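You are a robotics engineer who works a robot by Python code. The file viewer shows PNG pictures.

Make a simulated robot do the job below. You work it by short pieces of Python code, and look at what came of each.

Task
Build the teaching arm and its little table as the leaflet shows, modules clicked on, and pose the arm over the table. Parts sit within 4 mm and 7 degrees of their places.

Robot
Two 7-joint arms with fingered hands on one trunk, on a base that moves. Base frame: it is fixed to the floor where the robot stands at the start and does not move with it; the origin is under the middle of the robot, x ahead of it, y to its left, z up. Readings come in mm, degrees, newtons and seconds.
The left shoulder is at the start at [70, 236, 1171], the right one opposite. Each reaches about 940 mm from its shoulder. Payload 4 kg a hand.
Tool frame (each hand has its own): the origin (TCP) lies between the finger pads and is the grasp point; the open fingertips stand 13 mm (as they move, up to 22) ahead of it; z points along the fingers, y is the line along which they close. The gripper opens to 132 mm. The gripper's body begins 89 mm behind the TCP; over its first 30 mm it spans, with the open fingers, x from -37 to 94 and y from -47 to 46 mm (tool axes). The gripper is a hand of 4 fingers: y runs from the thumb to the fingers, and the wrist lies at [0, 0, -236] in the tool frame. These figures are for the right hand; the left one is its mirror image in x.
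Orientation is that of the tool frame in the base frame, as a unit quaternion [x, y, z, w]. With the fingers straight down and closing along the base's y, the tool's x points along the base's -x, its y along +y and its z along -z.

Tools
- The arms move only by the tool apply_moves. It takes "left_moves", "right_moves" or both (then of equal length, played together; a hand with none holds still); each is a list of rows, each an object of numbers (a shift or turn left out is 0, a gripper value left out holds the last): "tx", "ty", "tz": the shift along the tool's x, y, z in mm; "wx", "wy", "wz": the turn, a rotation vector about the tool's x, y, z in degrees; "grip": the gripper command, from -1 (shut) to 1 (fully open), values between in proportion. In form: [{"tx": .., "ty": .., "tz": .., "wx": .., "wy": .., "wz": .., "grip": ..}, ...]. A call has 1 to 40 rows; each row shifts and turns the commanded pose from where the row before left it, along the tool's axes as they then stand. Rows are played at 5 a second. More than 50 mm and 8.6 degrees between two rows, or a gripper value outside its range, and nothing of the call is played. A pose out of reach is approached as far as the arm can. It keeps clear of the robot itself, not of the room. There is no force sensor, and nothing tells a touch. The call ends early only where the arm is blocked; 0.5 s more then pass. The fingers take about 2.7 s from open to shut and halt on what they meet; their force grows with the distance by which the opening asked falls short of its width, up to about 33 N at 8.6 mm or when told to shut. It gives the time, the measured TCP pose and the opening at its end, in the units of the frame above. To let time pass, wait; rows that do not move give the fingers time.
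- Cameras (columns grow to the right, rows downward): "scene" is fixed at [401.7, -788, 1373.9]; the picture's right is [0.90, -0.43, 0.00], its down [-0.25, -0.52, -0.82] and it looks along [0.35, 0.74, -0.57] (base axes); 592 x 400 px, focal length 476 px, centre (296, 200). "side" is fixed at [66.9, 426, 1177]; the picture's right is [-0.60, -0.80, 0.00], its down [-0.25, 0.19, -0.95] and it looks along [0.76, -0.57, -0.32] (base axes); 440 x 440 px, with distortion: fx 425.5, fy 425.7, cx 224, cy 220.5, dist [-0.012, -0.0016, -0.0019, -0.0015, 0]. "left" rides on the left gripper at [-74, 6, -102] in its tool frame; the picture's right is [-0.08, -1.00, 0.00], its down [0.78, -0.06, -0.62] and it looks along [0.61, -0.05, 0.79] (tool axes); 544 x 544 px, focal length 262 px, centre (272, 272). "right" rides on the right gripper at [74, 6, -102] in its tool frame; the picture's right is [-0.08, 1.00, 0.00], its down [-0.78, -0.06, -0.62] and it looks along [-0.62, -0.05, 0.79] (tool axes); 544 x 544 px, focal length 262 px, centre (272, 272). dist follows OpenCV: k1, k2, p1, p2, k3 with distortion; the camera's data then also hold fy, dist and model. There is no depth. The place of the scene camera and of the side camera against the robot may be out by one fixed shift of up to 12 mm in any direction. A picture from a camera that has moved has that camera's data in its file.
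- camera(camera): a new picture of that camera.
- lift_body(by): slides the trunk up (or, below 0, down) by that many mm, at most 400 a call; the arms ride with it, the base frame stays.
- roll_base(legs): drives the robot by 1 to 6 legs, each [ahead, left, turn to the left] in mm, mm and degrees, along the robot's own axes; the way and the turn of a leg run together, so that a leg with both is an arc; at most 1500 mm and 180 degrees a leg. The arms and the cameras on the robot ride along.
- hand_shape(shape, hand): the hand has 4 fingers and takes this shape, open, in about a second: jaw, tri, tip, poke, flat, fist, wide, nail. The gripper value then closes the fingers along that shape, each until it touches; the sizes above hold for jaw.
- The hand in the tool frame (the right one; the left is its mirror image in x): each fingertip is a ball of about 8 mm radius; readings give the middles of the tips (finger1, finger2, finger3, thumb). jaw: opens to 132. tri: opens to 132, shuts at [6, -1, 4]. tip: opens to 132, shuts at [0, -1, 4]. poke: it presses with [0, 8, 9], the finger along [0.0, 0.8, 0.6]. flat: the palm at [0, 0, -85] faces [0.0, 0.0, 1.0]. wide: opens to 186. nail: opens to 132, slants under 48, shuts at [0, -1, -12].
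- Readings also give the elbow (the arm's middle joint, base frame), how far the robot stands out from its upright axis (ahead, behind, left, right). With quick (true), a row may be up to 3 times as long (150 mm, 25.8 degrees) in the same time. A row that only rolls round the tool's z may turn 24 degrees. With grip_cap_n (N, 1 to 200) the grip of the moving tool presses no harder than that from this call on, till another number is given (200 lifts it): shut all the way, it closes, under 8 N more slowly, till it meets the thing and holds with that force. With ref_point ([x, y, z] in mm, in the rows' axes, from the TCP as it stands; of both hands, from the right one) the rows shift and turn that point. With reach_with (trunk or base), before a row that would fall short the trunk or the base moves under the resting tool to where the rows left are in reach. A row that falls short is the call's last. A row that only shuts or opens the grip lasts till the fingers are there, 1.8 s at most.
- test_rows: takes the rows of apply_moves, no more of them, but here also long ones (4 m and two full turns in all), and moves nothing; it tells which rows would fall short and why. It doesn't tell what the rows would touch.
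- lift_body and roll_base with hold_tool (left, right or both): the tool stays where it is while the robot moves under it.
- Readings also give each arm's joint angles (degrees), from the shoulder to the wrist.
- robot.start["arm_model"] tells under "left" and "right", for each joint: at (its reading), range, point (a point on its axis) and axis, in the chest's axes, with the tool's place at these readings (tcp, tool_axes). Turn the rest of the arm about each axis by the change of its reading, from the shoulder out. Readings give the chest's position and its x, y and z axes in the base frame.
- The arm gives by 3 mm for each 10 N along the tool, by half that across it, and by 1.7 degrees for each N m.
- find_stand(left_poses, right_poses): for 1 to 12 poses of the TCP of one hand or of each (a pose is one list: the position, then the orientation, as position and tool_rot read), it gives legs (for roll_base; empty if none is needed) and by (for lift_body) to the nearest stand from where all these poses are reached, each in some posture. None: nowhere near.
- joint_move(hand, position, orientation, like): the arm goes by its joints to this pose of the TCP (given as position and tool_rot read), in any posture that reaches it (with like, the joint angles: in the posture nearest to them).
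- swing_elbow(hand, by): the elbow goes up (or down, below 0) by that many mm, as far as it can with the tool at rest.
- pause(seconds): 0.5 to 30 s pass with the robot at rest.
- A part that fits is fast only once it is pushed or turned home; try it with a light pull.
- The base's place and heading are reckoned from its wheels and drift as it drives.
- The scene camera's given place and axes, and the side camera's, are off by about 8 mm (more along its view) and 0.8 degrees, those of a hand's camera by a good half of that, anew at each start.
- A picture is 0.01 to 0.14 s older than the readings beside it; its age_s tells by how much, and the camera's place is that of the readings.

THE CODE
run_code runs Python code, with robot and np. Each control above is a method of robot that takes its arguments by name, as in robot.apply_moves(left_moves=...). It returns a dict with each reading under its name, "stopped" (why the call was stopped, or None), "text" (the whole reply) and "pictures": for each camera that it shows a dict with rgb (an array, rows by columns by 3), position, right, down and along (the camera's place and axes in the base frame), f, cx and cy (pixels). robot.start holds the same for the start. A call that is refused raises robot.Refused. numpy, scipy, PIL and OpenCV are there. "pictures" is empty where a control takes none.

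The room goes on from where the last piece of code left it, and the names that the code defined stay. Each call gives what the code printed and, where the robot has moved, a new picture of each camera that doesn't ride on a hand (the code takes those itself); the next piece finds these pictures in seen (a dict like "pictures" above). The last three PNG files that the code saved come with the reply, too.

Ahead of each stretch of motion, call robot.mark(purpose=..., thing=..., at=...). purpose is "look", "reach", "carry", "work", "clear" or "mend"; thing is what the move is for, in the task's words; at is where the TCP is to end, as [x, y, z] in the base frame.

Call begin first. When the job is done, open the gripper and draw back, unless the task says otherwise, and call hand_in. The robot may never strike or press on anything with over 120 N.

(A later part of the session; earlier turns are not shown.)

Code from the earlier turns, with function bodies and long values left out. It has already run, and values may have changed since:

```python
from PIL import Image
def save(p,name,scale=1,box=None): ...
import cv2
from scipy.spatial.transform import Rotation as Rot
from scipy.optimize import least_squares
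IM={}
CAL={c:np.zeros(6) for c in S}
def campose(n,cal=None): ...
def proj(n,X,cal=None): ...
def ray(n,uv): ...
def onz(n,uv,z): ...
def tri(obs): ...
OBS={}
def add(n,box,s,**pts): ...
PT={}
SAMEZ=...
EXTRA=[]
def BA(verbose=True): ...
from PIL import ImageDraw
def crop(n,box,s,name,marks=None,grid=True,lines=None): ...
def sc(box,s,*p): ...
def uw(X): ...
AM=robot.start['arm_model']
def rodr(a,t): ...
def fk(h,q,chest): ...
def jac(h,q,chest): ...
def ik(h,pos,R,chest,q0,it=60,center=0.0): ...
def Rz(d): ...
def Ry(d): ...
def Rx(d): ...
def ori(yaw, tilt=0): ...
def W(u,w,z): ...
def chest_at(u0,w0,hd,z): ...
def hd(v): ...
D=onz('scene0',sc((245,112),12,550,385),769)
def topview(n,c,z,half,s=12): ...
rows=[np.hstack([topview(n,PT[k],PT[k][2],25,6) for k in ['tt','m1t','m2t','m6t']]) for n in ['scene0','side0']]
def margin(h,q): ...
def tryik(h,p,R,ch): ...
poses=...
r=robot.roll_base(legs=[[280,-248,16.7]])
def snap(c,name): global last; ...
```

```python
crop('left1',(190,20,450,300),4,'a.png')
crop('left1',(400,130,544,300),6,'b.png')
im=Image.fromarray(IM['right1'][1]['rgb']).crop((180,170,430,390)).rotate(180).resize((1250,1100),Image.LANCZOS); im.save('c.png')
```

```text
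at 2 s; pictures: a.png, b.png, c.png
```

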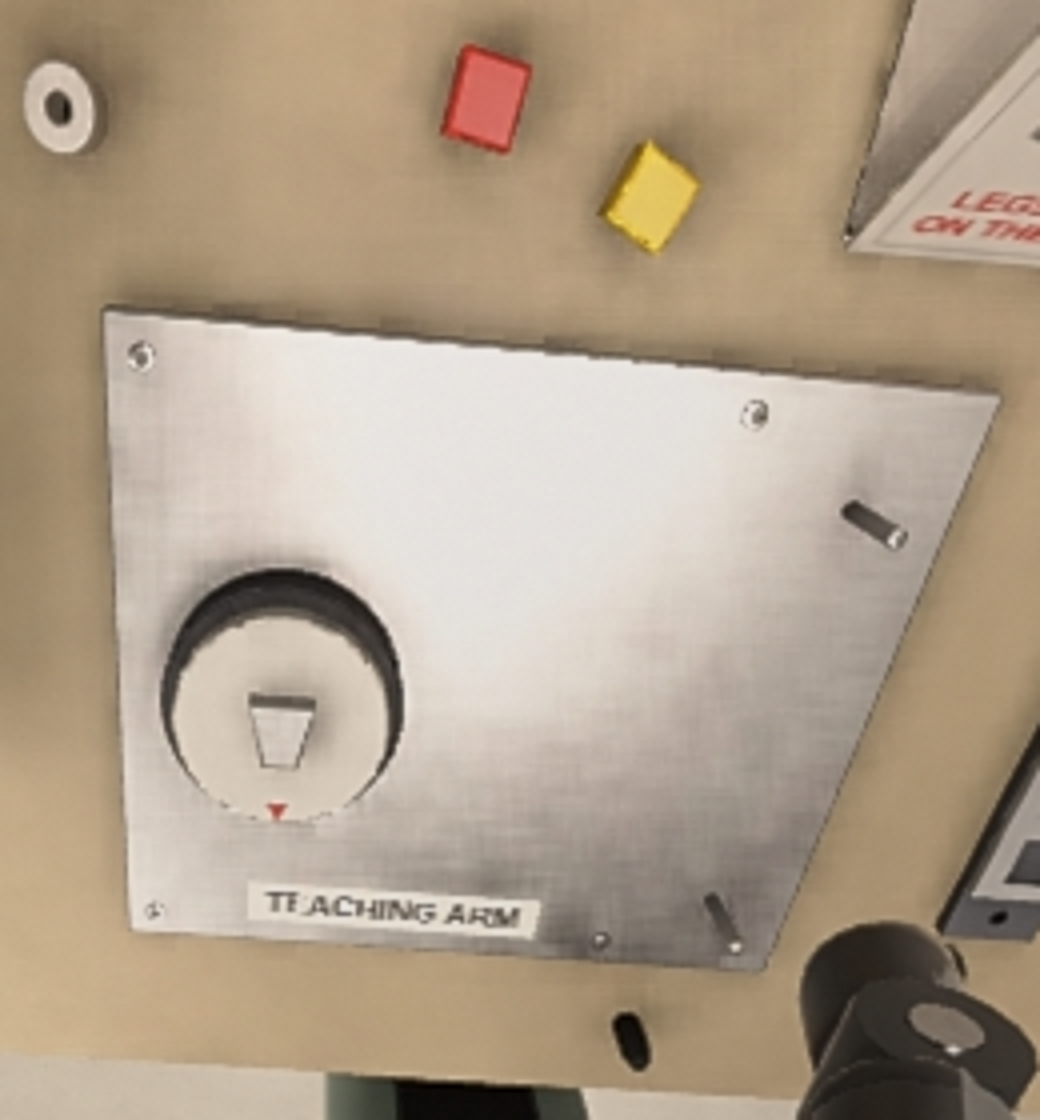

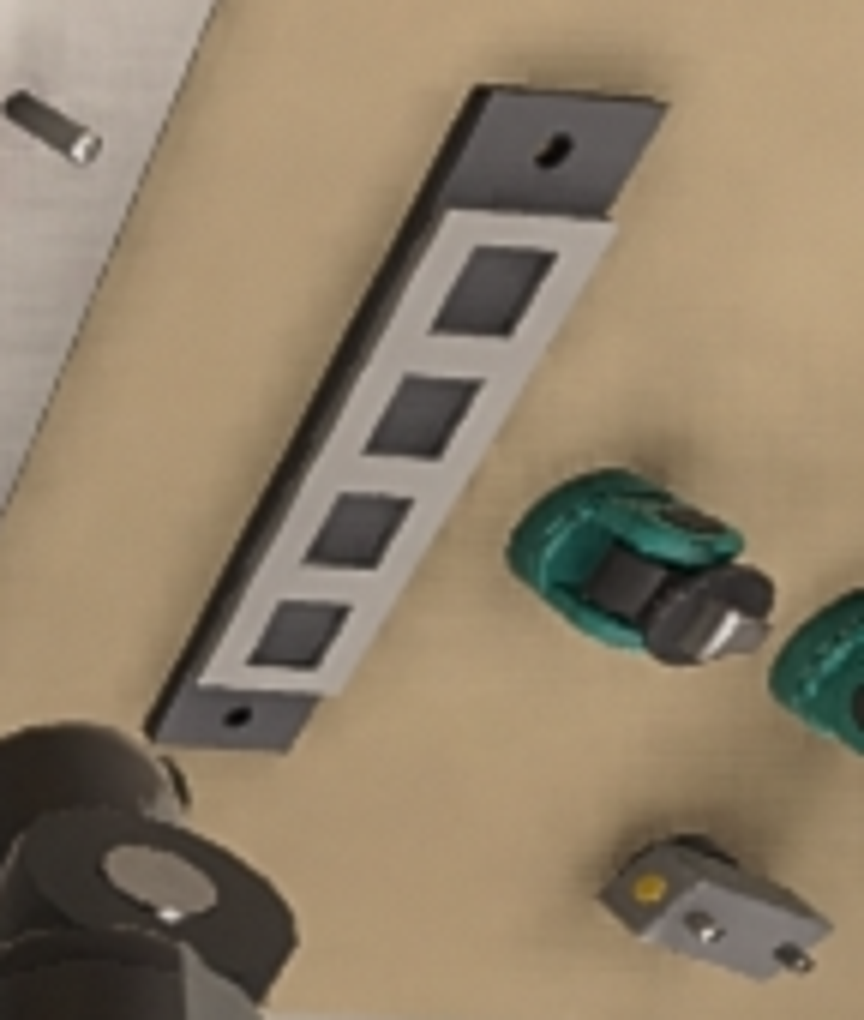

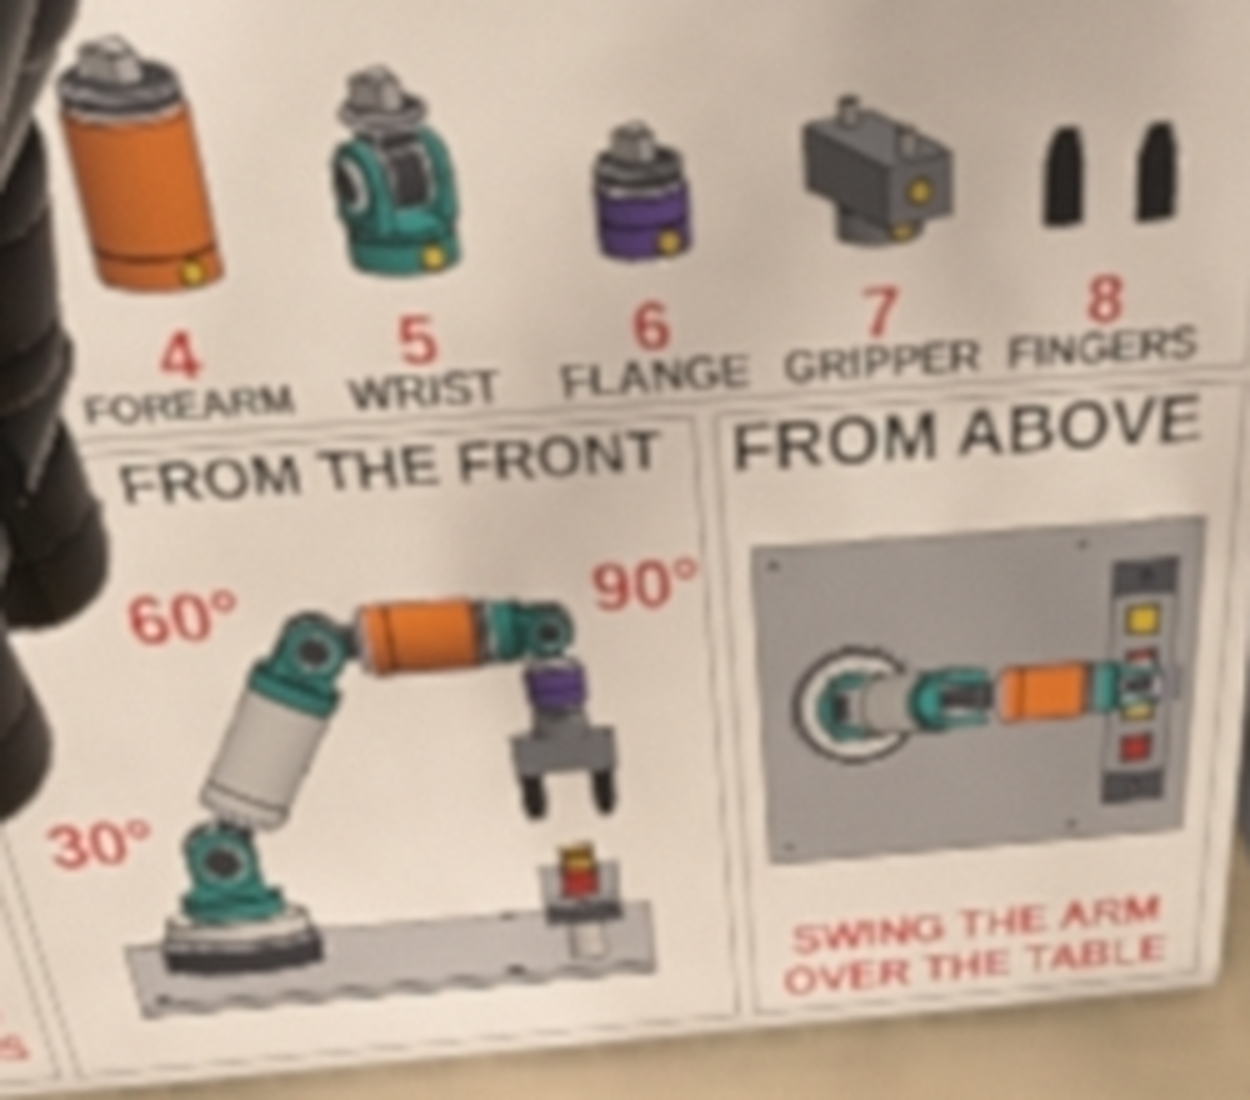

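```python
add('left1',(190,20),4,cFL=(105,312),cFR=(1001,399),cNL=(133,930),cNR=(765,970),scFL=(141,356),scFR=(755,414),scNL=(154,911),scNR=(601,940),sFt=(897,539),sFb=(851,511),sNt=(736,946),sNb=(712,902),L1t=(58,107),fAt=(639,1061),ttarrow=(277,811),red1t=(488,97),yel1t=(652,196))
add('left1',(400,130),6,hF=(555,150),hN=(238,717),gp2=(710,933),gp1=(802,963),m5t=(738,632))
add('right1',(0,0),2,hF=(815,223),cFR=(951,278),sFb=(1044,205),yel2t=(569,187))
OBS['ttarrow']['scene0']=sc((195,165),18,263,415); OBS['ttarrow']['side0']=sc((160,275),16,735,365)
add('scene0',(245,112),12,red1t=(546,760),yel1t=(648,890)); add('side0',(55,222),10,red1t=(926,505),yel1t=(1140,447))
add('scene0',(230,230),6,yel2t=(957,368)); add('right0',(170,160),5,yel2t=(457,843))
CAL['drift']=np.zeros(6)
DR={'left0':'drift','right0':'drift'}
def campose(n,cal=None):
    cal=cal or CAL
    c,p=IM[n]
    if '_R' not in p:
        R=np.array([p['right'],p['down'],p['along']]).T; Uu,_,Vt=np.linalg.svd(R); p['_R']=Uu@Vt
    R=p['_R']; d=cal[c]
    t,R=p['position']+R@d[:3], R@Rot.from_rotvec(np.radians(d[3:])).as_matrix()
    if n in DR:
        d=cal[DR[n]]; Q=Rot.from_rotvec(np.radians(d[3:])).as_matrix(); c0=np.array([600,-100,900.])
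        t=Q@(t-c0)+c0+d[:3]; R=Q@R
    return t,R
SIG={'scene':[10,10,10,.8,.8,.8],'side':[10,10,10,.8,.8,.8],'left':[2.5,2.5,3.5,.35,.35,.35],'right':[2.5,2.5,3.5,.35,.35,.35],'drift':[10,10,1,.1,.1,1]}
def BA(verbose=True):
    keys=[k for k in OBS if len(OBS[k])>=2]; cams=list(CAL)
    x0=np.concatenate([CAL[c] for c in cams]+[PT[k] if k in PT else tri(OBS[k]) for k in keys])
    byim={}
    for i,k in enumerate(keys):
        for n,uv in OBS[k].items(): byim.setdefault(n,[]).append((i,uv))
    byim={n:(np.array([a for a,b in v]),np.array([b for a,b in v])) for n,v in byim.items()}
    def f(x):
        cal={c:x[6*i:6*i+6] for i,c in enumerate(cams)}; P=x[6*len(cams):].reshape(-1,3); r=[]
        for n,(ii,uv) in byim.items(): r.append(((proj(n,P[ii],cal)-uv)/0.5).ravel())
        for c in cams: r.append(cal[c]/np.array(SIG[c]))
        for g in SAMEZ:
            z=np.array([P[keys.index(k),2] for k in g if k in keys])
            if len(z)>1: r.append((z-z.mean())/0.4)
        D={k:P[i] for i,k in enumerate(keys)}
        for e in EXTRA: r.append(np.ravel(e(cal,D)))
        return np.concatenate(r)
    s=least_squares(f,x0,loss='soft_l1',f_scale=2,x_scale='jac',max_nfev=30)
    for i,c in enumerate(cams): CAL[c]=s.x[6*i:6*i+6]
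    P=s.x[6*len(cams):].reshape(-1,3)
    for i,k in enumerate(keys):
        PT[k]=P[i]
        res={n:round(float(np.linalg.norm(proj(n,P[i])-uv)),1) for n,uv in OBS[k].items()}
        if verbose is True or (verbose and k in verbose) or max(res.values())>1.3: print(k,P[i],uw(P[i]),res)
    for c in cams:
        if c in ('scene','side','left','right','drift') or verbose is True: print(c,np.round(CAL[c],2).tolist())
SAMEZ[0].append('cFL'); SAMEZ[1].append('scFL'); SAMEZ+= [['red1t','yel1t','yel2t'],['L1t','L2t']]
BA()
```

```text
cNR [ 585.7 -157.8  765.4] [ 515.7 -319.5  765.4] {'scene0': 0.5, 'side0': 0.9, 'right0': 0.3, 'left1': 0.3}
cFR [792.5 -94.5 765.3] [ 731.9 -318.2  765.3] {'scene0': 0.3, 'side0': 0.6, 'right0': 0.6, 'left1': 0.5, 'right1': 0.2}
cFL [711.9 166.4 765.8] [729.7 -45.2 765.8] {'scene0': 0.2, 'left1': 0.0}
cNL [504.4 101.5 765.7] [512.3 -47.8 765.7] {'scene0': 0.3, 'side0': 0.4, 'left0': 0.1, 'left1': 0.4}
sNt [ 608.7 -114.6  801.2] [ 550.1 -284.7  801.2] {'scene0': 0.2, 'side0': 0.3, 'right0': 0.1, 'left1': 0.3}
sNb [ 608.2 -115.   766.1] [ 549.5 -285.   766.1] {'scene0': 0.3, 'side0': 0.1, 'right0': 0.6, 'left1': 0.9}
sFt [749.5 -71.5 801.1] [ 697.3 -283.8  801.1] {'scene0': 0.2, 'side0': 0.2, 'right0': 0.3, 'left1': 0.1}
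sFb [749.8 -71.2 766.1] [ 697.7 -283.7  766.1] {'scene0': 0.3, 'side0': 0.1, 'right0': 0.5, 'left1': 0.4, 'right1': 0.3}
scNR [573.2 -84.  767.3] [ 524.8 -245.2  767.3] {'scene0': 0.2, 'side0': 0.5, 'right0': 0.8, 'left0': 1.0, 'left1': 0.6}
scFR [761.  -25.8 767.2] [ 721.5 -243.4  767.2] {'scene0': 0.3, 'side0': 0.2, 'left1': 0.1}
scFL [705.2 153.6 767.3] [719.6 -55.6 767.3] {'scene0': 0.4, 'left1': 0.1}
hN [ 645.1 -231.6  766.5] [ 551.3 -407.2  766.5] {'scene0': 0.2, 'side0': 0.4, 'right0': 0.4, 'left1': 0.2}
hF [ 785.7 -187.3  766.5] [ 698.8 -405.2  766.5] {'scene0': 0.2, 'right0': 0.4, 'left1': 0.6, 'right1': 0.9}
fAt [ 534.6 -122.4  787. ] [ 476.9 -270.8  787. ] {'scene0': 0.2, 'side0': 0.4, 'right0': 0.4, 'left1': 0.7}
fBt [ 584.8 -225.1  787.2] [ 495.4 -383.7  787.2] {'scene0': 0.0, 'side0': 0.3, 'right0': 0.1}
red1 [794.9  84.8 768. ] [ 785.8 -147.2  768. ] {'scene0': 0.1, 'side0': 0.1}
yel1 [793.9  33.4 768. ] [ 770.  -196.1  768. ] {'scene0': 0.1, 'side0': 0.1}
tt [628.2  77.9 808.1] [ 624.1 -105.9  808.1] {'scene0': 0.2, 'side0': 0.2}
yel2 [ 799.7 -325.2  768. ] [ 672.5 -541.3  768. ] {'scene0': 0.0, 'side0': 0.1, 'right0': 0.1}
gp1 [ 648.6 -418.2  794.2] [ 501.1 -586.9  794.2] {'scene0': 0.1, 'side0': 0.3, 'right0': 0.2, 'left1': 0.1}
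gp2 [ 647.5 -382.3  794.3] [ 510.4 -552.2  794.3] {'scene0': 0.4, 'side0': 0.7, 'right0': 0.4, 'left1': 0.4}
scNL [518.1  94.7 767.3] [523.5 -58.2 767.3] {'side0': 0.3, 'left0': 0.2, 'left1': 0.4}
tNL [404.5 149.6 753.3] [430.4  27.  753.3] {'left0': 0.1, 'side0': 0.1, 'scene0': 0.2}
m2t [815.9 196.9 835.3] [838.1 -45.8 835.3] {'scene0': 0.0, 'side0': 0.0}
m1t [925.6 129.4 831.2] [ 923.8 -142.   831.2] {'scene0': 0.5, 'side0': 0.4}
L2t [918.6 197.2 782.2] [936.5 -75.  782.2] {'scene0': 0.0, 'side0': 0.0}
L1t [752.2 186.2 782.2] [774.  -37.8 782.2] {'scene0': 0.1, 'left1': 0.0}
m6t [861.6  35.5 794.8] [ 835.5 -213.6  794.8] {'scene0': 0.1, 'side0': 0.1}
m3t [ 726.3 -379.4  823.1] [ 586.6 -572.1  823.1] {'scene0': 0.3, 'side0': 0.5, 'right0': 0.2}
m5t [ 721.2 -276.7  813.8] [ 611.3 -472.3  813.8] {'scene0': 0.4, 'side0': 0.3, 'right0': 0.5, 'left1': 0.5}
ttarrow [596.6  69.1 800.9] [ 591.3 -105.3  800.9] {'left1': 0.2, 'scene0': 0.2, 'side0': 0.3}
red1t [795.3  84.8 775.4] [ 786.1 -147.3  775.4] {'left1': 0.2, 'scene0': 0.1, 'side0': 0.4}
yel1t [793.8  34.4 775.4] [ 770.2 -195.1  775.4] {'left1': 0.2, 'scene0': 0.1, 'side0': 0.6}
yel2t [ 798.8 -325.4  775.5] [ 671.6 -541.2  775.5] {'right1': 0.2, 'scene0': 0.2, 'right0': 0.3}
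scene [-1.66, -3.27, 6.61, -0.12, -0.21, -1.16]
side [2.39, 8.83, -23.51, -0.62, -0.38, -0.32]
left [1.97, 3.12, -1.47, 0.11, -0.19, 0.08]
right [0.87, 0.24, 7.46, 0.1, -0.56, -0.05]
drift [-5.74, 7.02, -0.36, -0.01, 0.02, 0.52]
at 2 s; pictures: none, as the robot has not moved
```

```python
ST={}
def upd(r):
    ST.update({k:v for k,v in r.items() if k not in('pictures','text')}); return r
def cur(h): return np.array(ST[h+'_position'],float), Rot.from_quat(ST[h+'_tool_rot']).as_matrix()
def chest(): return np.array(ST['chest position'],float), Rot.from_matrix(np.array(ST['chest axes']).T).as_matrix()
def yawtilt(R):
    x=-R[:,0]; yaw=np.degrees(np.arctan2(R[1,1],R[0,1]))-90
    return (yaw+180)%360-180, np.degrees(np.arcsin(x[2])), np.degrees(np.arcsin(R[2,1]))
def show(h):
    p,R=cur(h)
    print(h,'t',ST['time'],'stopped',ST['stopped'],'uw',uw(p),'yaw/tilt/roll',np.round(yawtilt(R),2).tolist(),'w',ST[h+'_gripper_width'],'\n  q',ST[h+'_joint angles'],'elbow',uw(np.array(ST[h+'_elbow'])),'chest z',ST['chest position'][2],'\n  tips',ST[h+'_fingertips'])
def gval(width): return float(np.clip(width/66-1,-1,1))
def plan(h,wps,start=None,v=40,wv=7.5,ease=True):
    """wps: list of (pos,R,grip or None). Rows along the polyline, corners rounded by the servo."""
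    p,R=start if start is not None else cur(h); rows=[]; poses=[]
    for k,wp in enumerate(wps):
        p1,R1,g=wp[:3]; vv=wp[3] if len(wp)>3 else v
        p1=np.array(p1,float); R1=R if R1 is None else R1
        rv=Rot.from_matrix(R.T@R1).as_rotvec(); d=np.linalg.norm(p1-p); a=np.degrees(np.linalg.norm(rv))
        wl=20 if np.degrees(np.linalg.norm(rv[:2]))<0.02*a else wv
        n=max(1,int(np.ceil(max(d/vv,a/min(wl,14)))))
        s=np.arange(1,n+1)/n
        if ease and k==len(wps)-1 and n>=3:
            wts=np.r_[np.ones(n-1),0.65,0.35]; s=np.cumsum(wts)/wts.sum()
        pa,Ra=p,R
        for si in s:
            pn=pa+(p1-pa)*si; Rn=Ra@Rot.from_rotvec(rv*si).as_matrix()
            t=R.T@(pn-p); w=np.degrees(Rot.from_matrix(R.T@Rn).as_rotvec())
            if np.linalg.norm(w)>8.5: w[:2]=0; Rn=R@Rot.from_rotvec(np.radians(w)).as_matrix()
            row=dict(tx=t[0],ty=t[1],tz=t[2],wx=w[0],wy=w[1],wz=w[2]); row={a_:round(float(b),3) for a_,b in row.items()}
            if g is not None: row['grip']=g
            rows.append(row); p,R=pn,Rn; poses.append((p,R))
    return rows,poses
def go(h,wps,quiet=False,**kw):
    pk={k:kw.pop(k) for k in ('start','v','wv','ease') if k in kw}
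    rows,_=plan(h,wps,**pk)
    r=upd(robot.apply_moves(**{h+'_moves':rows},**kw))
    if not quiet: show(h)
    return r
def test(h,wps,**pk):
    rows,_=plan(h,wps,**pk); r=robot.test_rows(**{h+'_moves':rows}); print(len(rows),'rows:',r['text'][:600])
def snap(c,name):
    r=robot.camera(camera=c); IM[name]=(c,r['pictures'][c]); 
    if c in('left','right'): IM[name][1]['tool']=cur(c)
    return IM[name][1]
robot.mark(purpose="reach",thing="shoulder module",at=[926,129,797])
upd(robot.hand_shape(shape='tri',hand='left')); show('left')
snap('left','tmp'); snap('side','tmps'); crop('tmp',(0,0,544,544),2,'l.png'); crop('tmps',(90,0,230,200),5,'a.png')
test('left',[(W(880,-130,940),ori(114),gval(72)),(W(924,-142,880),None,None),(W(924,-142,797),None,None)])
```

```text
left t 3.4 stopped None uw [ 694.1 -113.6 1026.6] yaw/tilt/roll [17.61, -0.23, 0.04] w 132.0 
  q [126.8, 35.6, -105.2, 115.5, -83.7, 29.6, -102.5] elbow [ 546.9  138.7 1344.4] chest z 1170.5 
  tips [[-22.8, 74.6, 4.8], [-0.4, 74.0, 5.3], [22.9, 98.0, -9.3], [0.1, -75.9, 3.0]]
13 rows: every row is in reach
left fingertips at the last pose, as now bent (base frame): [[848.0, 121.0, 793.0], [857.0, 100.0, 793.0], [845.0, 69.0, 807.0], [994.0, 161.0, 795.0]]
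at 3 s; pictures: scene, side, l.png, a.png
```

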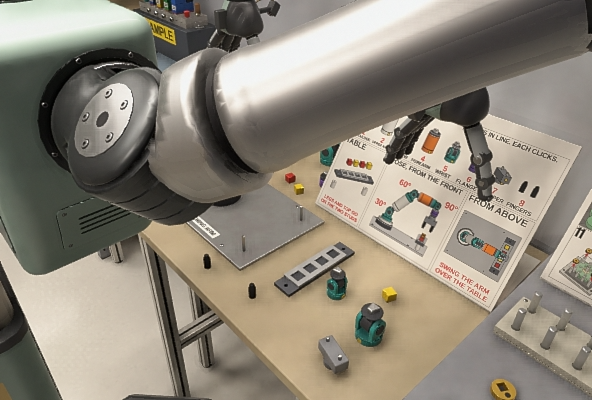

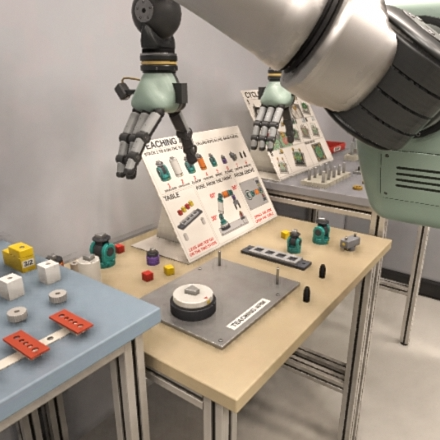

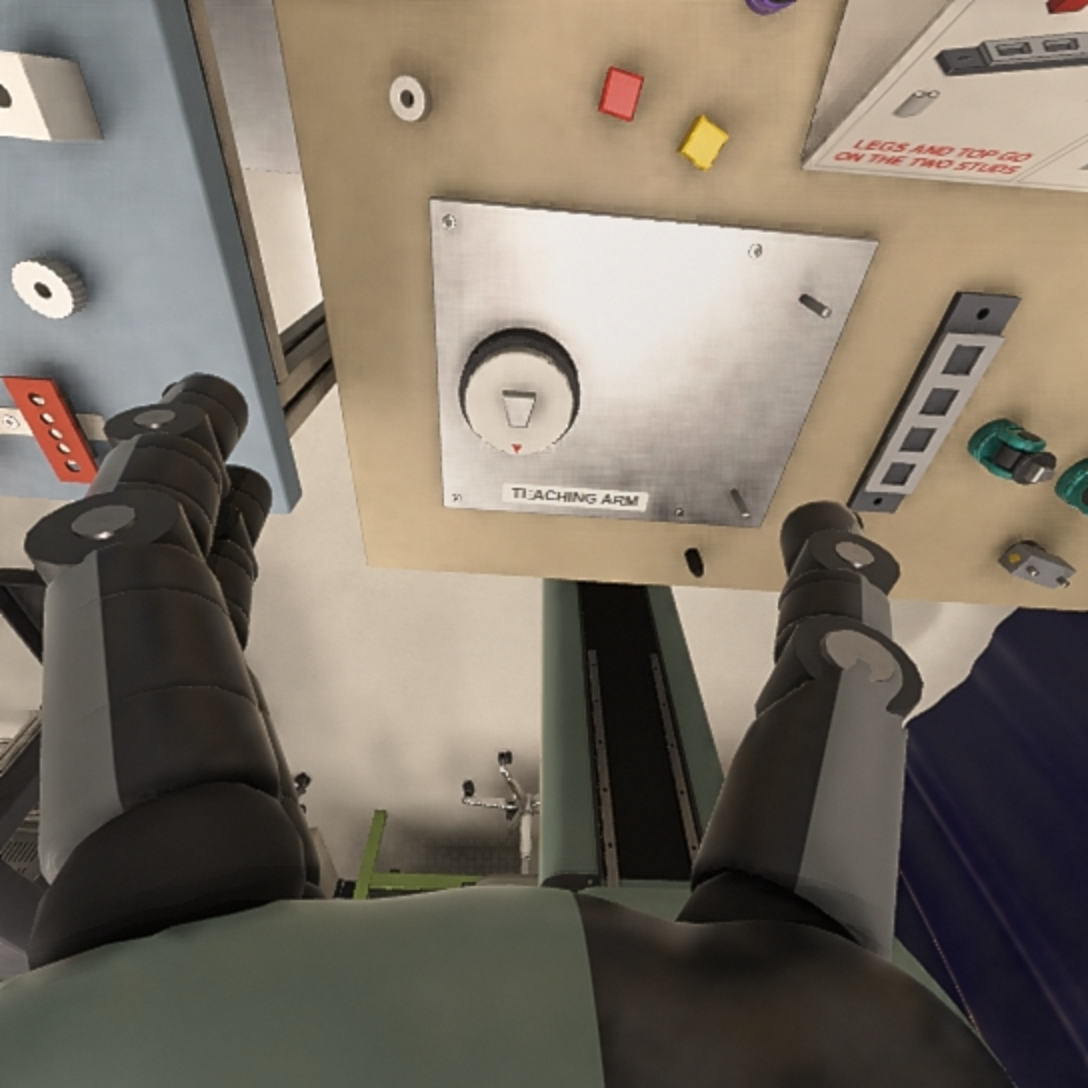

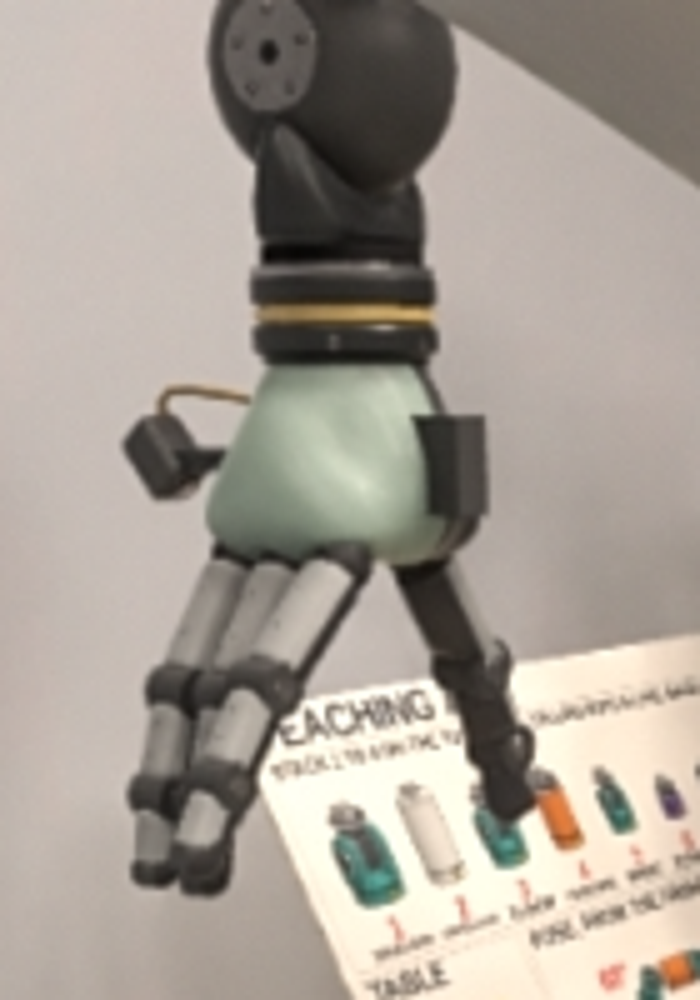

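```python
upd(robot.hand_shape(shape='jaw',hand='left'))
go('left',[(W(885,-135,905),ori(114),gval(74))])
snap('left','left2'); snap('side','side2'); crop('left2',(0,0,544,544),2,'l.png'); crop('side2',(40,100,200,300),5,'a.png')
```

```text
Traceback (most recent call last):
  File "code15", line 3, in <module>
    go('left',[(W(885,-135,905),ori(114),gval(74))])
    ~~^^^^^^^^^^^^^^^^^^^^^^^^^^^^^^^^^^^^^^^^^^^^^^
  File "code14", line 38, in go
    r=upd(robot.apply_moves(**{h+'_moves':rows},**kw))
          ~~~~~~~~~~~~~~~~~^^^^^^^^^^^^^^^^^^^^^^^^^^
Refused: row 1 steps farther than a row can; nothing moved
at 4 s; pictures: scene, side
```

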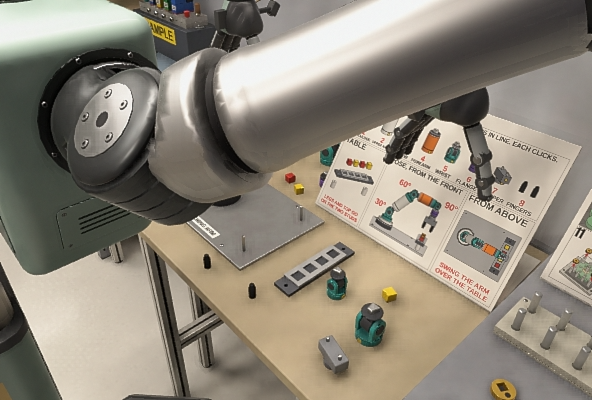

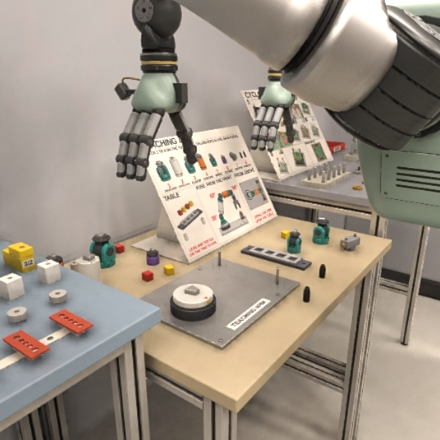

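```python
def plan(h,wps,start=None,v=40,wv=8.3,ease=True):
    p,R=start if start is not None else cur(h); rows=[]; poses=[]
    for k,wp in enumerate(wps):
        p1,R1,g=wp[:3]; vv=wp[3] if len(wp)>3 else v
        p1=np.array(p1,float); R1=R if R1 is None else R1
        rv=Rot.from_matrix(R.T@R1).as_rotvec(); d=np.linalg.norm(p1-p); a=np.degrees(np.linalg.norm(rv))
        n=max(1,int(np.ceil(max(d/vv,a/wv)-1e-6)))
        s=np.arange(1,n+1)/n
        if ease and k==len(wps)-1 and n>=3:
            wts=np.r_[np.ones(n-1),0.65,0.35]; s=np.cumsum(wts)/wts.sum()
        pa,Ra=p,R
        for si in s:
            pn=pa+(p1-pa)*si; Rn=Ra@Rot.from_rotvec(rv*si).as_matrix()
            t=R.T@(pn-p); w=np.degrees(Rot.from_matrix(R.T@Rn).as_rotvec())
            row=dict(tx=t[0],ty=t[1],tz=t[2],wx=w[0],wy=w[1],wz=w[2]); row={a_:round(float(b),3) for a_,b in row.items()}
            if g is not None: row['grip']=g
            rows.append(row); p,R=pn,Rn; poses.append((p,R))
    return rows,poses
go('left',[(W(885,-135,905),ori(114),gval(74))])
snap('left','left2'); snap('side','side2'); crop('left2',(0,0,544,544),2,'l.png'); crop('side2',(40,100,200,300),5,'a.png')
```

```text
left t 7.8 stopped None uw [ 884.4 -134.5  906.7] yaw/tilt/roll [113.92, 0.25, 0.03] w 73.7 
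  q [109.5, 13.1, -120.2, 66.6, -73.8, 27.2, -31.3] elbow [ 631.7   12.9 1271.5] chest z 1169.2 
  tips [[-23.1, 45.1, 4.7], [0.2, 45.5, 4.7], [22.8, 43.9, 5.3], [-0.1, -47.5, 3.2]]
at 8 s; pictures: scene, side, l.png, a.png
```

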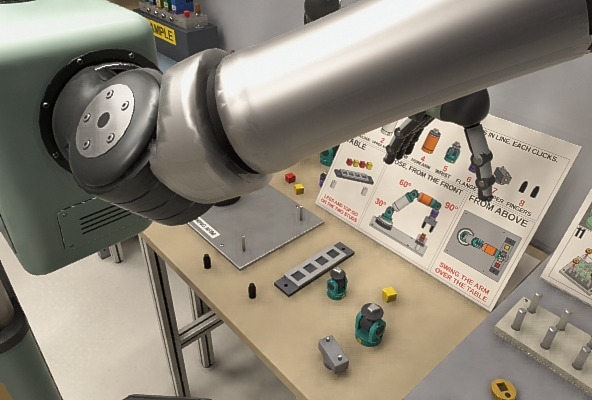

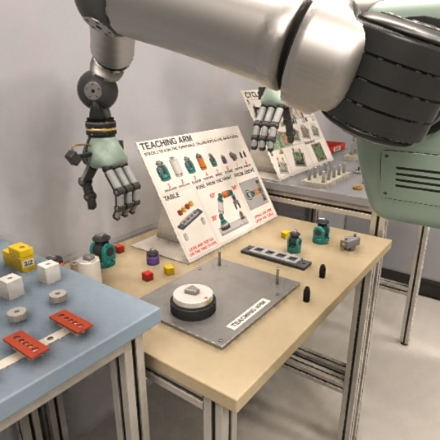

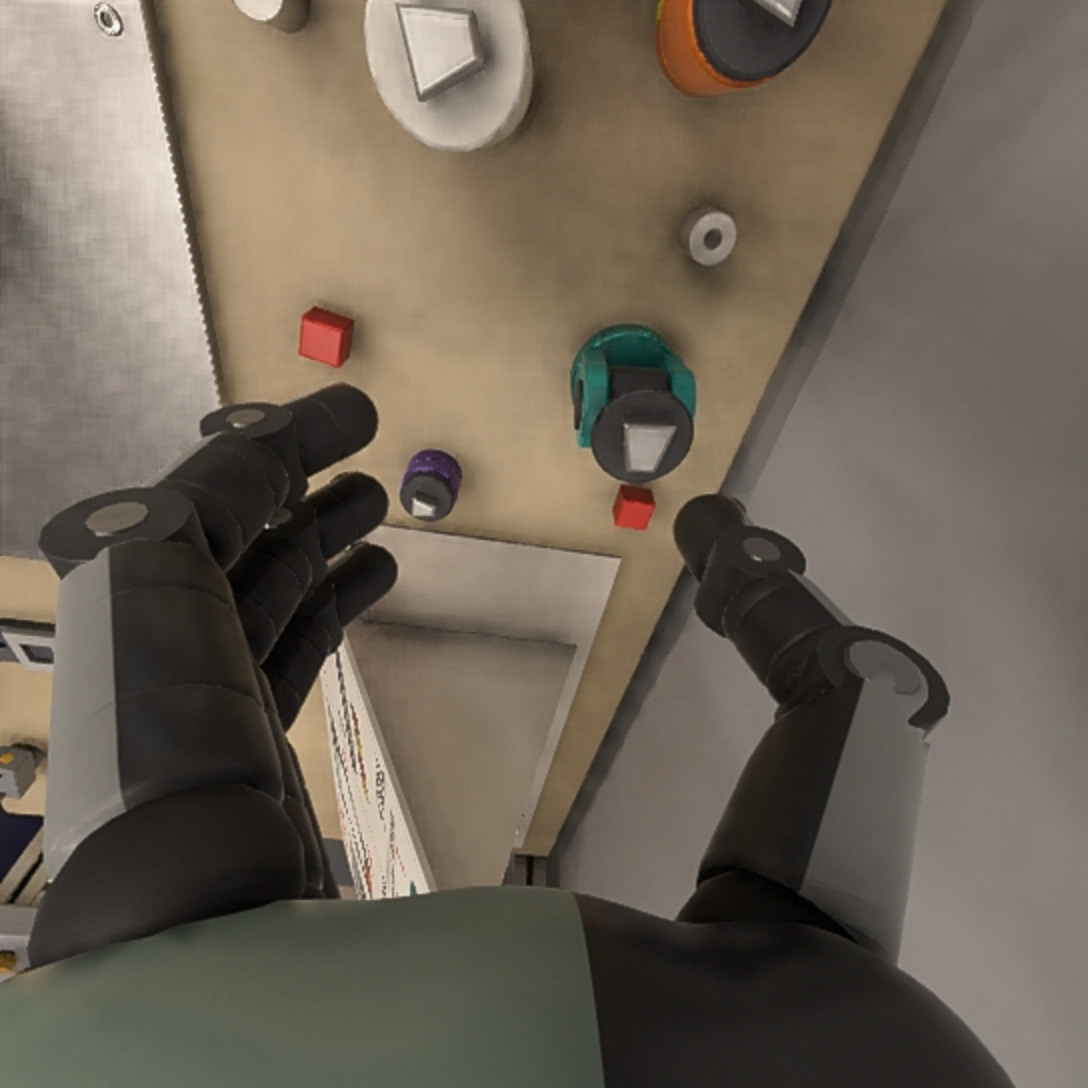

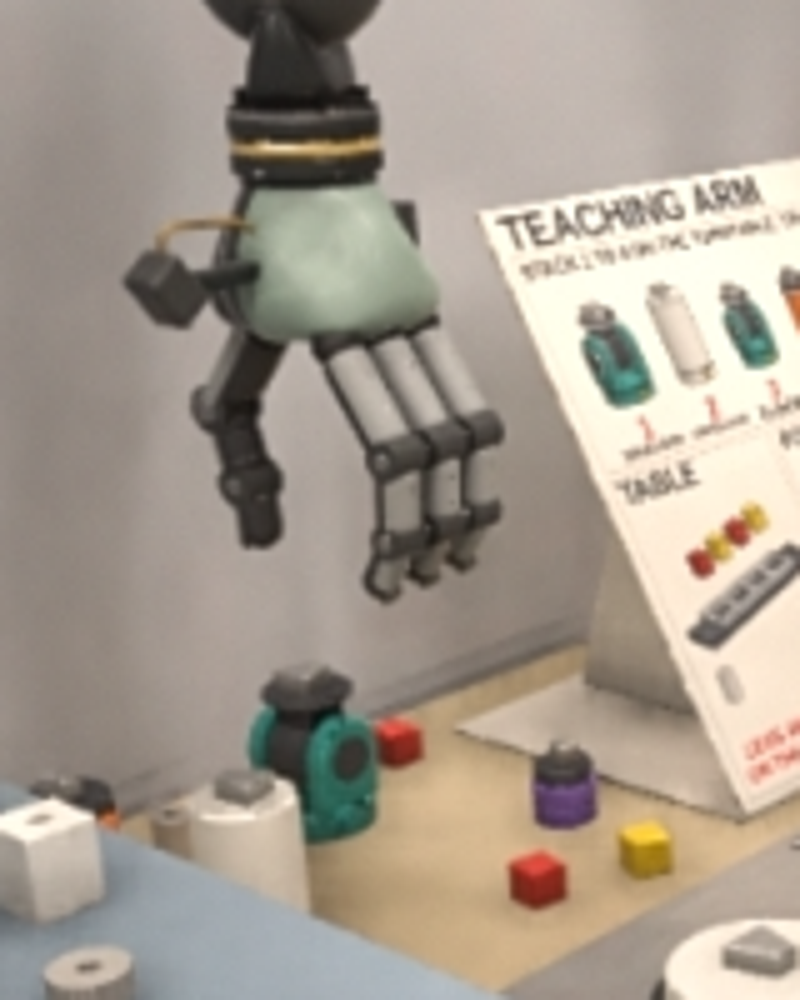

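```python
crop('left2',(260,90,380,280),6,'a.png'); crop('left2',(30,0,280,270),4,'b.png')
def tooluv(n,uv,x):
    # point on the plane tool-x = x, in tool coordinates
    p,R=IM[n][1]['tool']; t,d=ray(n,uv); t=R.T@(t-p); d=R.T@d
    return t+d*(x-t[0])/d[0]
for nm,uv,x in [('thumb knuckle c',(885,670),-9),('thumb knuckle out',(948,700),-9),('thumb dip',(760,549),-9),('thumb tip',(710,535),0),('f knuckle c',(117,517),-33),('f knuckle out',(42,535),-33),('f dip',(246,418),-32),('f tip',(342,420),-23)]:
    print(nm,tooluv('left2',np.array(uv)/2,x))
for uv in [(945,0),(740,450),(555,850)]: print('edge',uw(onz('left2',np.array(uv)/2,760)))
for uv in [(972,0),(762,450),(570,850)]: print('strip',uw(onz('left2',np.array(uv)/2,760)))
```

```text
thumb knuckle c [ -9.  -54.2 -52. ]
thumb knuckle out [ -9.  -61.3 -57.2]
thumb dip [ -9.  -43.7 -22.1]
thumb tip [  0.  -40.   -5.9]
f knuckle c [-33.   52.3 -55. ]
f knuckle out [-33.   57.8 -59. ]
f dip [-32.   50.7 -25.4]
f tip [-23.   42.7  -5.5]
edge [995.7  -1.7 760. ]
edge [ 999.4 -173.1  760. ]
edge [1007.2 -677.2  760. ]
strip [1004.7    0.1  760. ]
strip [1010.9 -170.7  760. ]
strip [1023.6 -673.8  760. ]
at 8 s; pictures: a.png, b.png
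```

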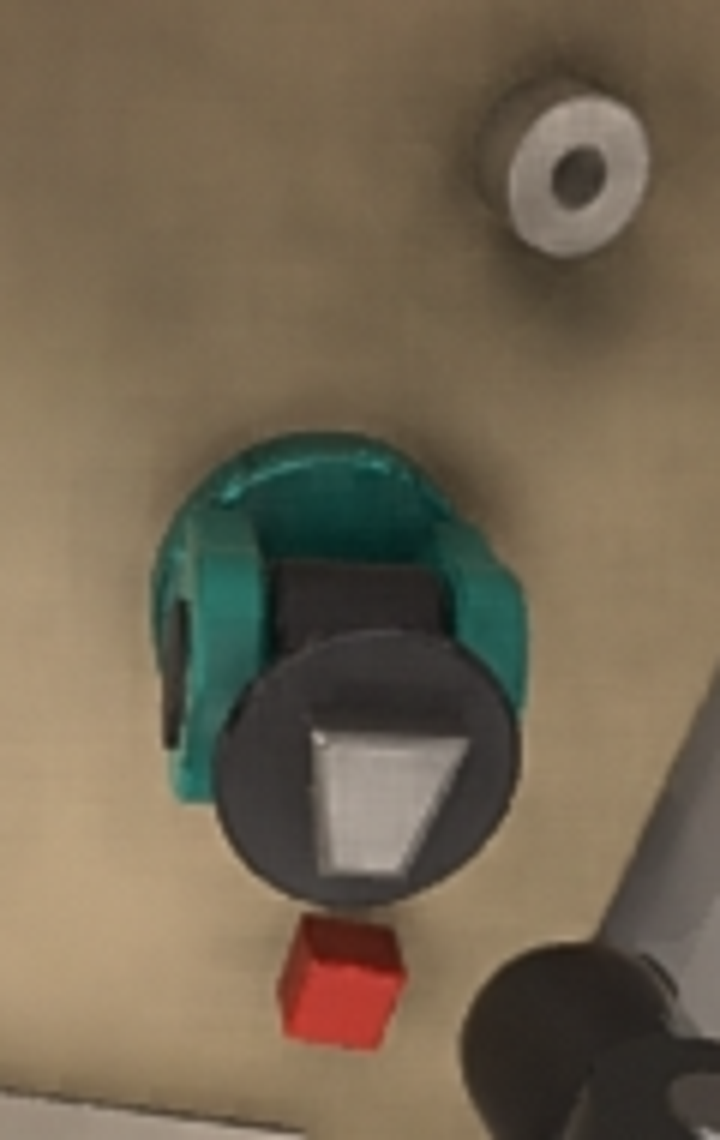

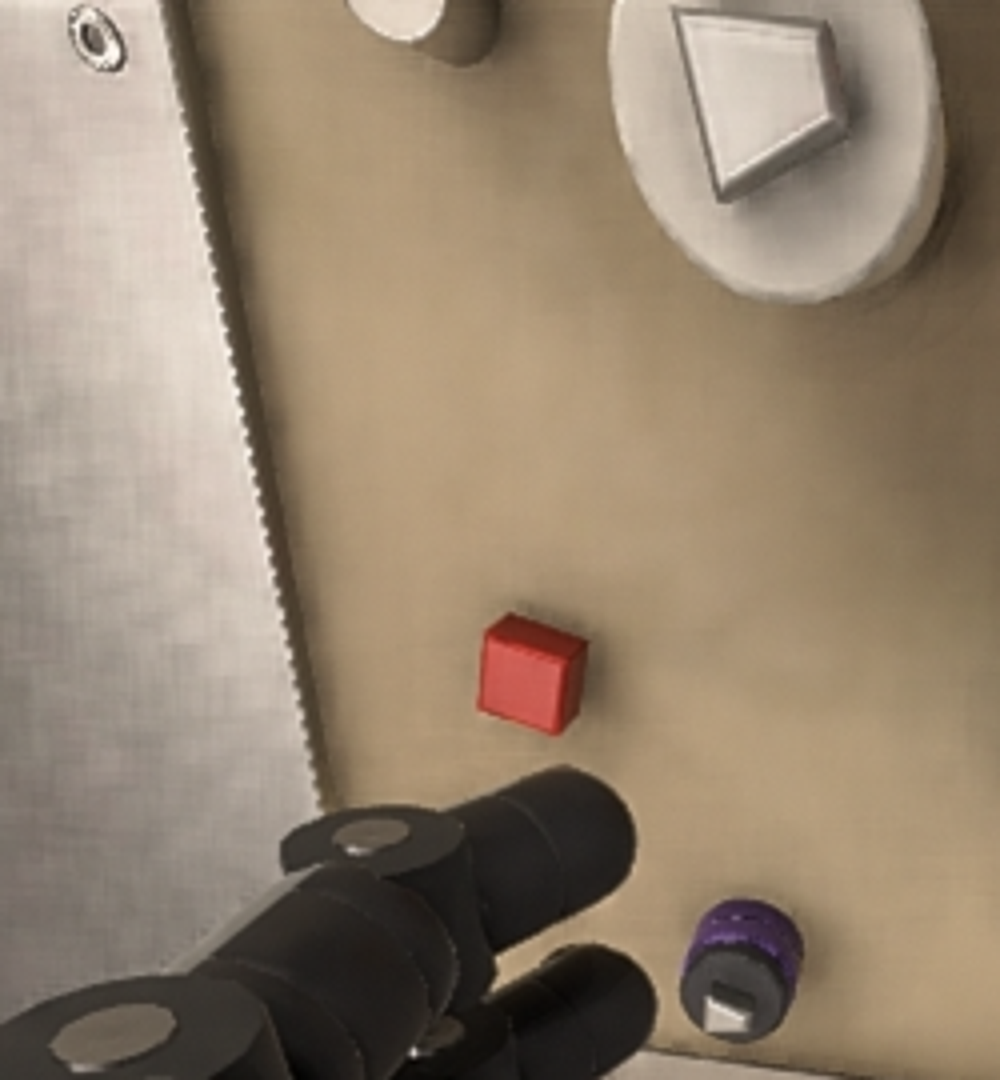

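```python
add('left2',(260,90),6,L2t=(579,177),m1t=(378,805),red2t=(334,1005))
add('left2',(30,0),4,scFL=(96,38),red1t=(521,685),m6t=(727,1016),m2t=(760,92))
add('side0',(55,222),10,red2t=(647,235))
SAMEZ[-2].append('red2t')
BA(['scFL','red1t','m1t','m2t','m6t','L2t','red2t','tt'])
def circ(c,r,R=np.eye(3),n=48):
    a=np.linspace(0,2*np.pi,n+1); return np.array(c)+(np.stack([r*np.cos(a),r*np.sin(a),0*a],1))@R.T
def ball(n,c,r):
    t,_=campose(n); d=np.array(c)-t; d/=np.linalg.norm(d); a=np.cross(d,[0.3,0.2,1]); a/=np.linalg.norm(a)
    return circ(c,r,np.array([a,np.cross(d,a),d]).T)
p,R=cur('left'); tips=[p+R@np.array(t) for t in ST['left_fingertips']]
crop('left2',(100,150,450,400),3.5,'a.png',lines=[ball('left2',t,8) for t in tips])
crop('side2',(60,140,160,240),9,'b.png',lines=[ball('side2',t,8) for t in tips])
```

```text
scFL [710.1 152.5 767.5] [724.  -58.  767.5] {'scene0': 0.4, 'left1': 0.2, 'left2': 0.1}
tt [633.   77.6 808.2] [ 628.6 -107.6  808.2] {'scene0': 0.2, 'side0': 0.2}
m2t [821.6 196.6 835. ] [843.4 -47.8 835. ] {'scene0': 0.1, 'side0': 0.2, 'left2': 0.1}
m1t [931.  128.3 831.1] [ 928.6 -144.6  831.1] {'scene0': 0.6, 'side0': 0.4, 'left2': 0.1}
L2t [924.  196.2 782.1] [941.4 -77.6 782.1] {'scene0': 0.1, 'side0': 0.1, 'left2': 0.0}
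m6t [867.8  35.3 793.9] [ 841.4 -215.5  793.9] {'scene0': 0.4, 'side0': 0.6, 'left2': 0.3}
red1t [799.5  84.  775.8] [ 789.9 -149.2  775.8] {'left1': 0.3, 'scene0': 0.3, 'side0': 0.2, 'left2': 0.3}
red2t [971.2  71.2 775.8] [ 950.8 -210.9  775.8] {'left2': 0.0, 'side0': 0.2}
scene [-1.15, -4.62, 7.63, -0.15, -0.0, -1.09]
side [-1.97, 6.59, -20.64, -0.68, -0.25, -0.3]
left [3.93, -0.01, -3.4, 0.14, -0.22, 0.26]
right [0.03, 2.12, 9.27, 0.02, -0.7, 0.05]
drift [-4.91, 8.92, -0.47, -0.01, 0.03, 0.5]
at 8 s; pictures: a.png, b.png
```

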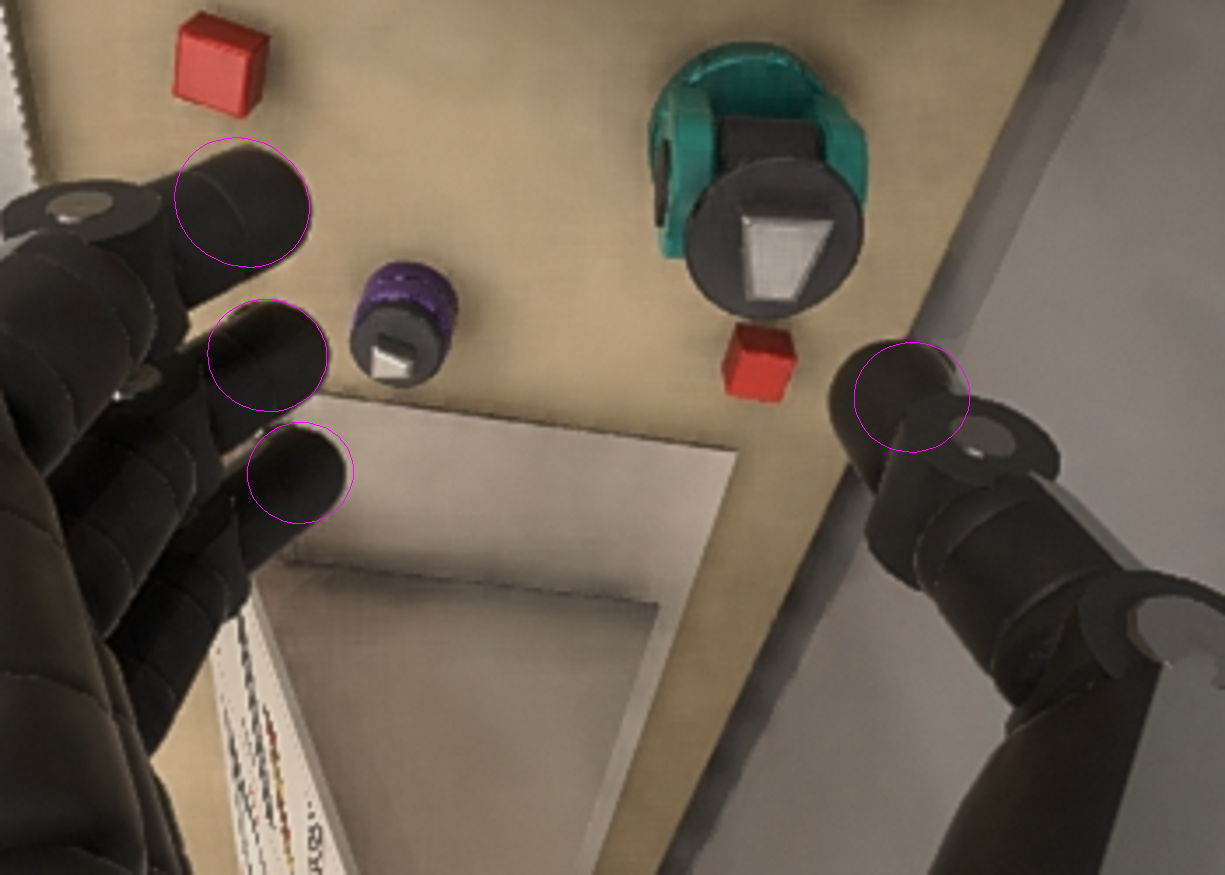

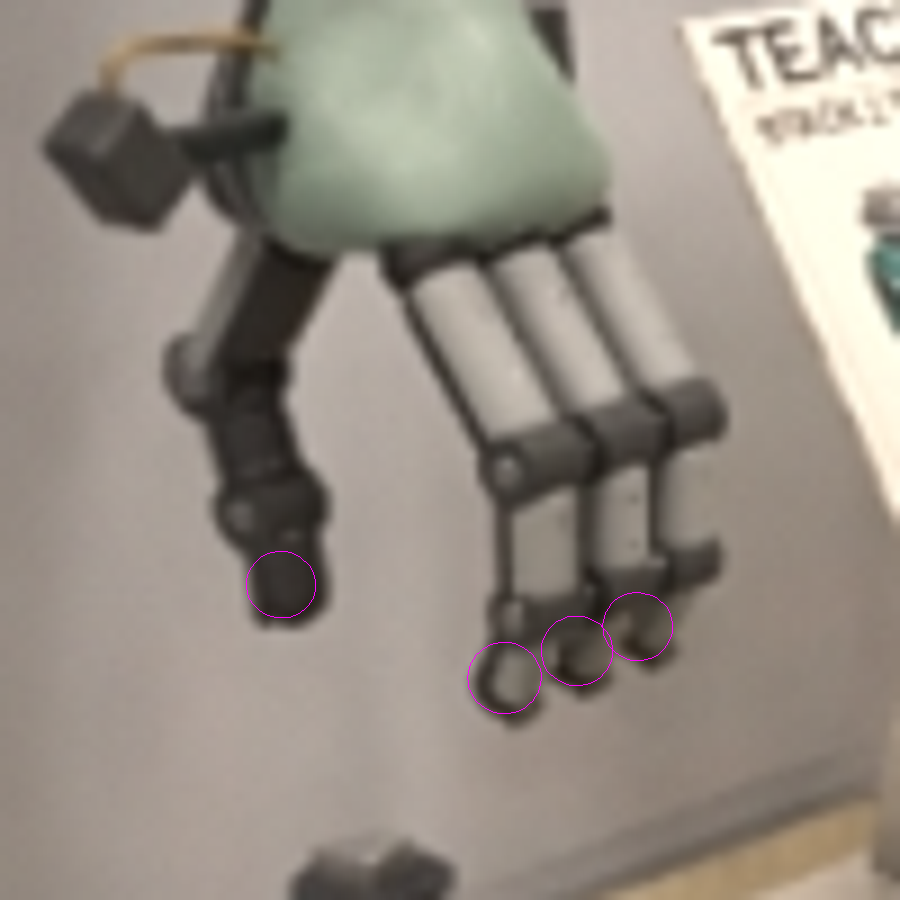

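```python
def tv(n,c,z,half=25,s=10,yaw=16.7,grid=10):
    # rectified view of plane z; up = heading yaw, left = yaw+90
    g=(np.arange(int(2*half*s))+.5)/s-half; X,Y=np.meshgrid(-g,-g); Q=Rz(yaw)
    P=np.array([c[0],c[1],z])+Y.reshape(-1,1)*Q[:,0]+X.reshape(-1,1)*Q[:,1]
    uv=(proj(n,P)-0.5).reshape(len(g),len(g),2).astype(np.float32)
    im=Image.fromarray(cv2.remap(IM[n][1]['rgb'],uv[...,0],uv[...,1],cv2.INTER_CUBIC)); d=ImageDraw.Draw(im)
    for a in np.arange(-(half//grid)*grid,half+.1,grid):
        for b in np.arange(-(half//grid)*grid,half+.1,grid):
            x,y=(a+half)*s,(b+half)*s; k=6 if a==0 and b==0 else 2
            d.line([x-k,y,x+k,y],fill=(255,0,255)); d.line([x,y-k,x,y+k],fill=(255,0,255))
    return im
def tile(ims,name,cols=None):
    cols=cols or len(ims); w=max(i.width for i in ims); h=max(i.height for i in ims)
    out=Image.new('RGB',(w*cols,h*((len(ims)+cols-1)//cols)))
    for k,i in enumerate(ims): out.paste(i,(w*(k%cols),h*(k//cols)))
    out.save(name)
tile([tv('left2',PT['m1t'],831,yaw=294),tv('left2',PT['m1t'],824,yaw=294),tv('left2',PT['m2t'],835,yaw=20),tv('left1',PT['tt'],808,yaw=196.7),tv('left1',PT['tt'],801,half=50,s=5,yaw=196.7),tv('left2',PT['m6t'],794,yaw=20)],'a.png',3)
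```

```text
at 8 s; pictures: a.png
```

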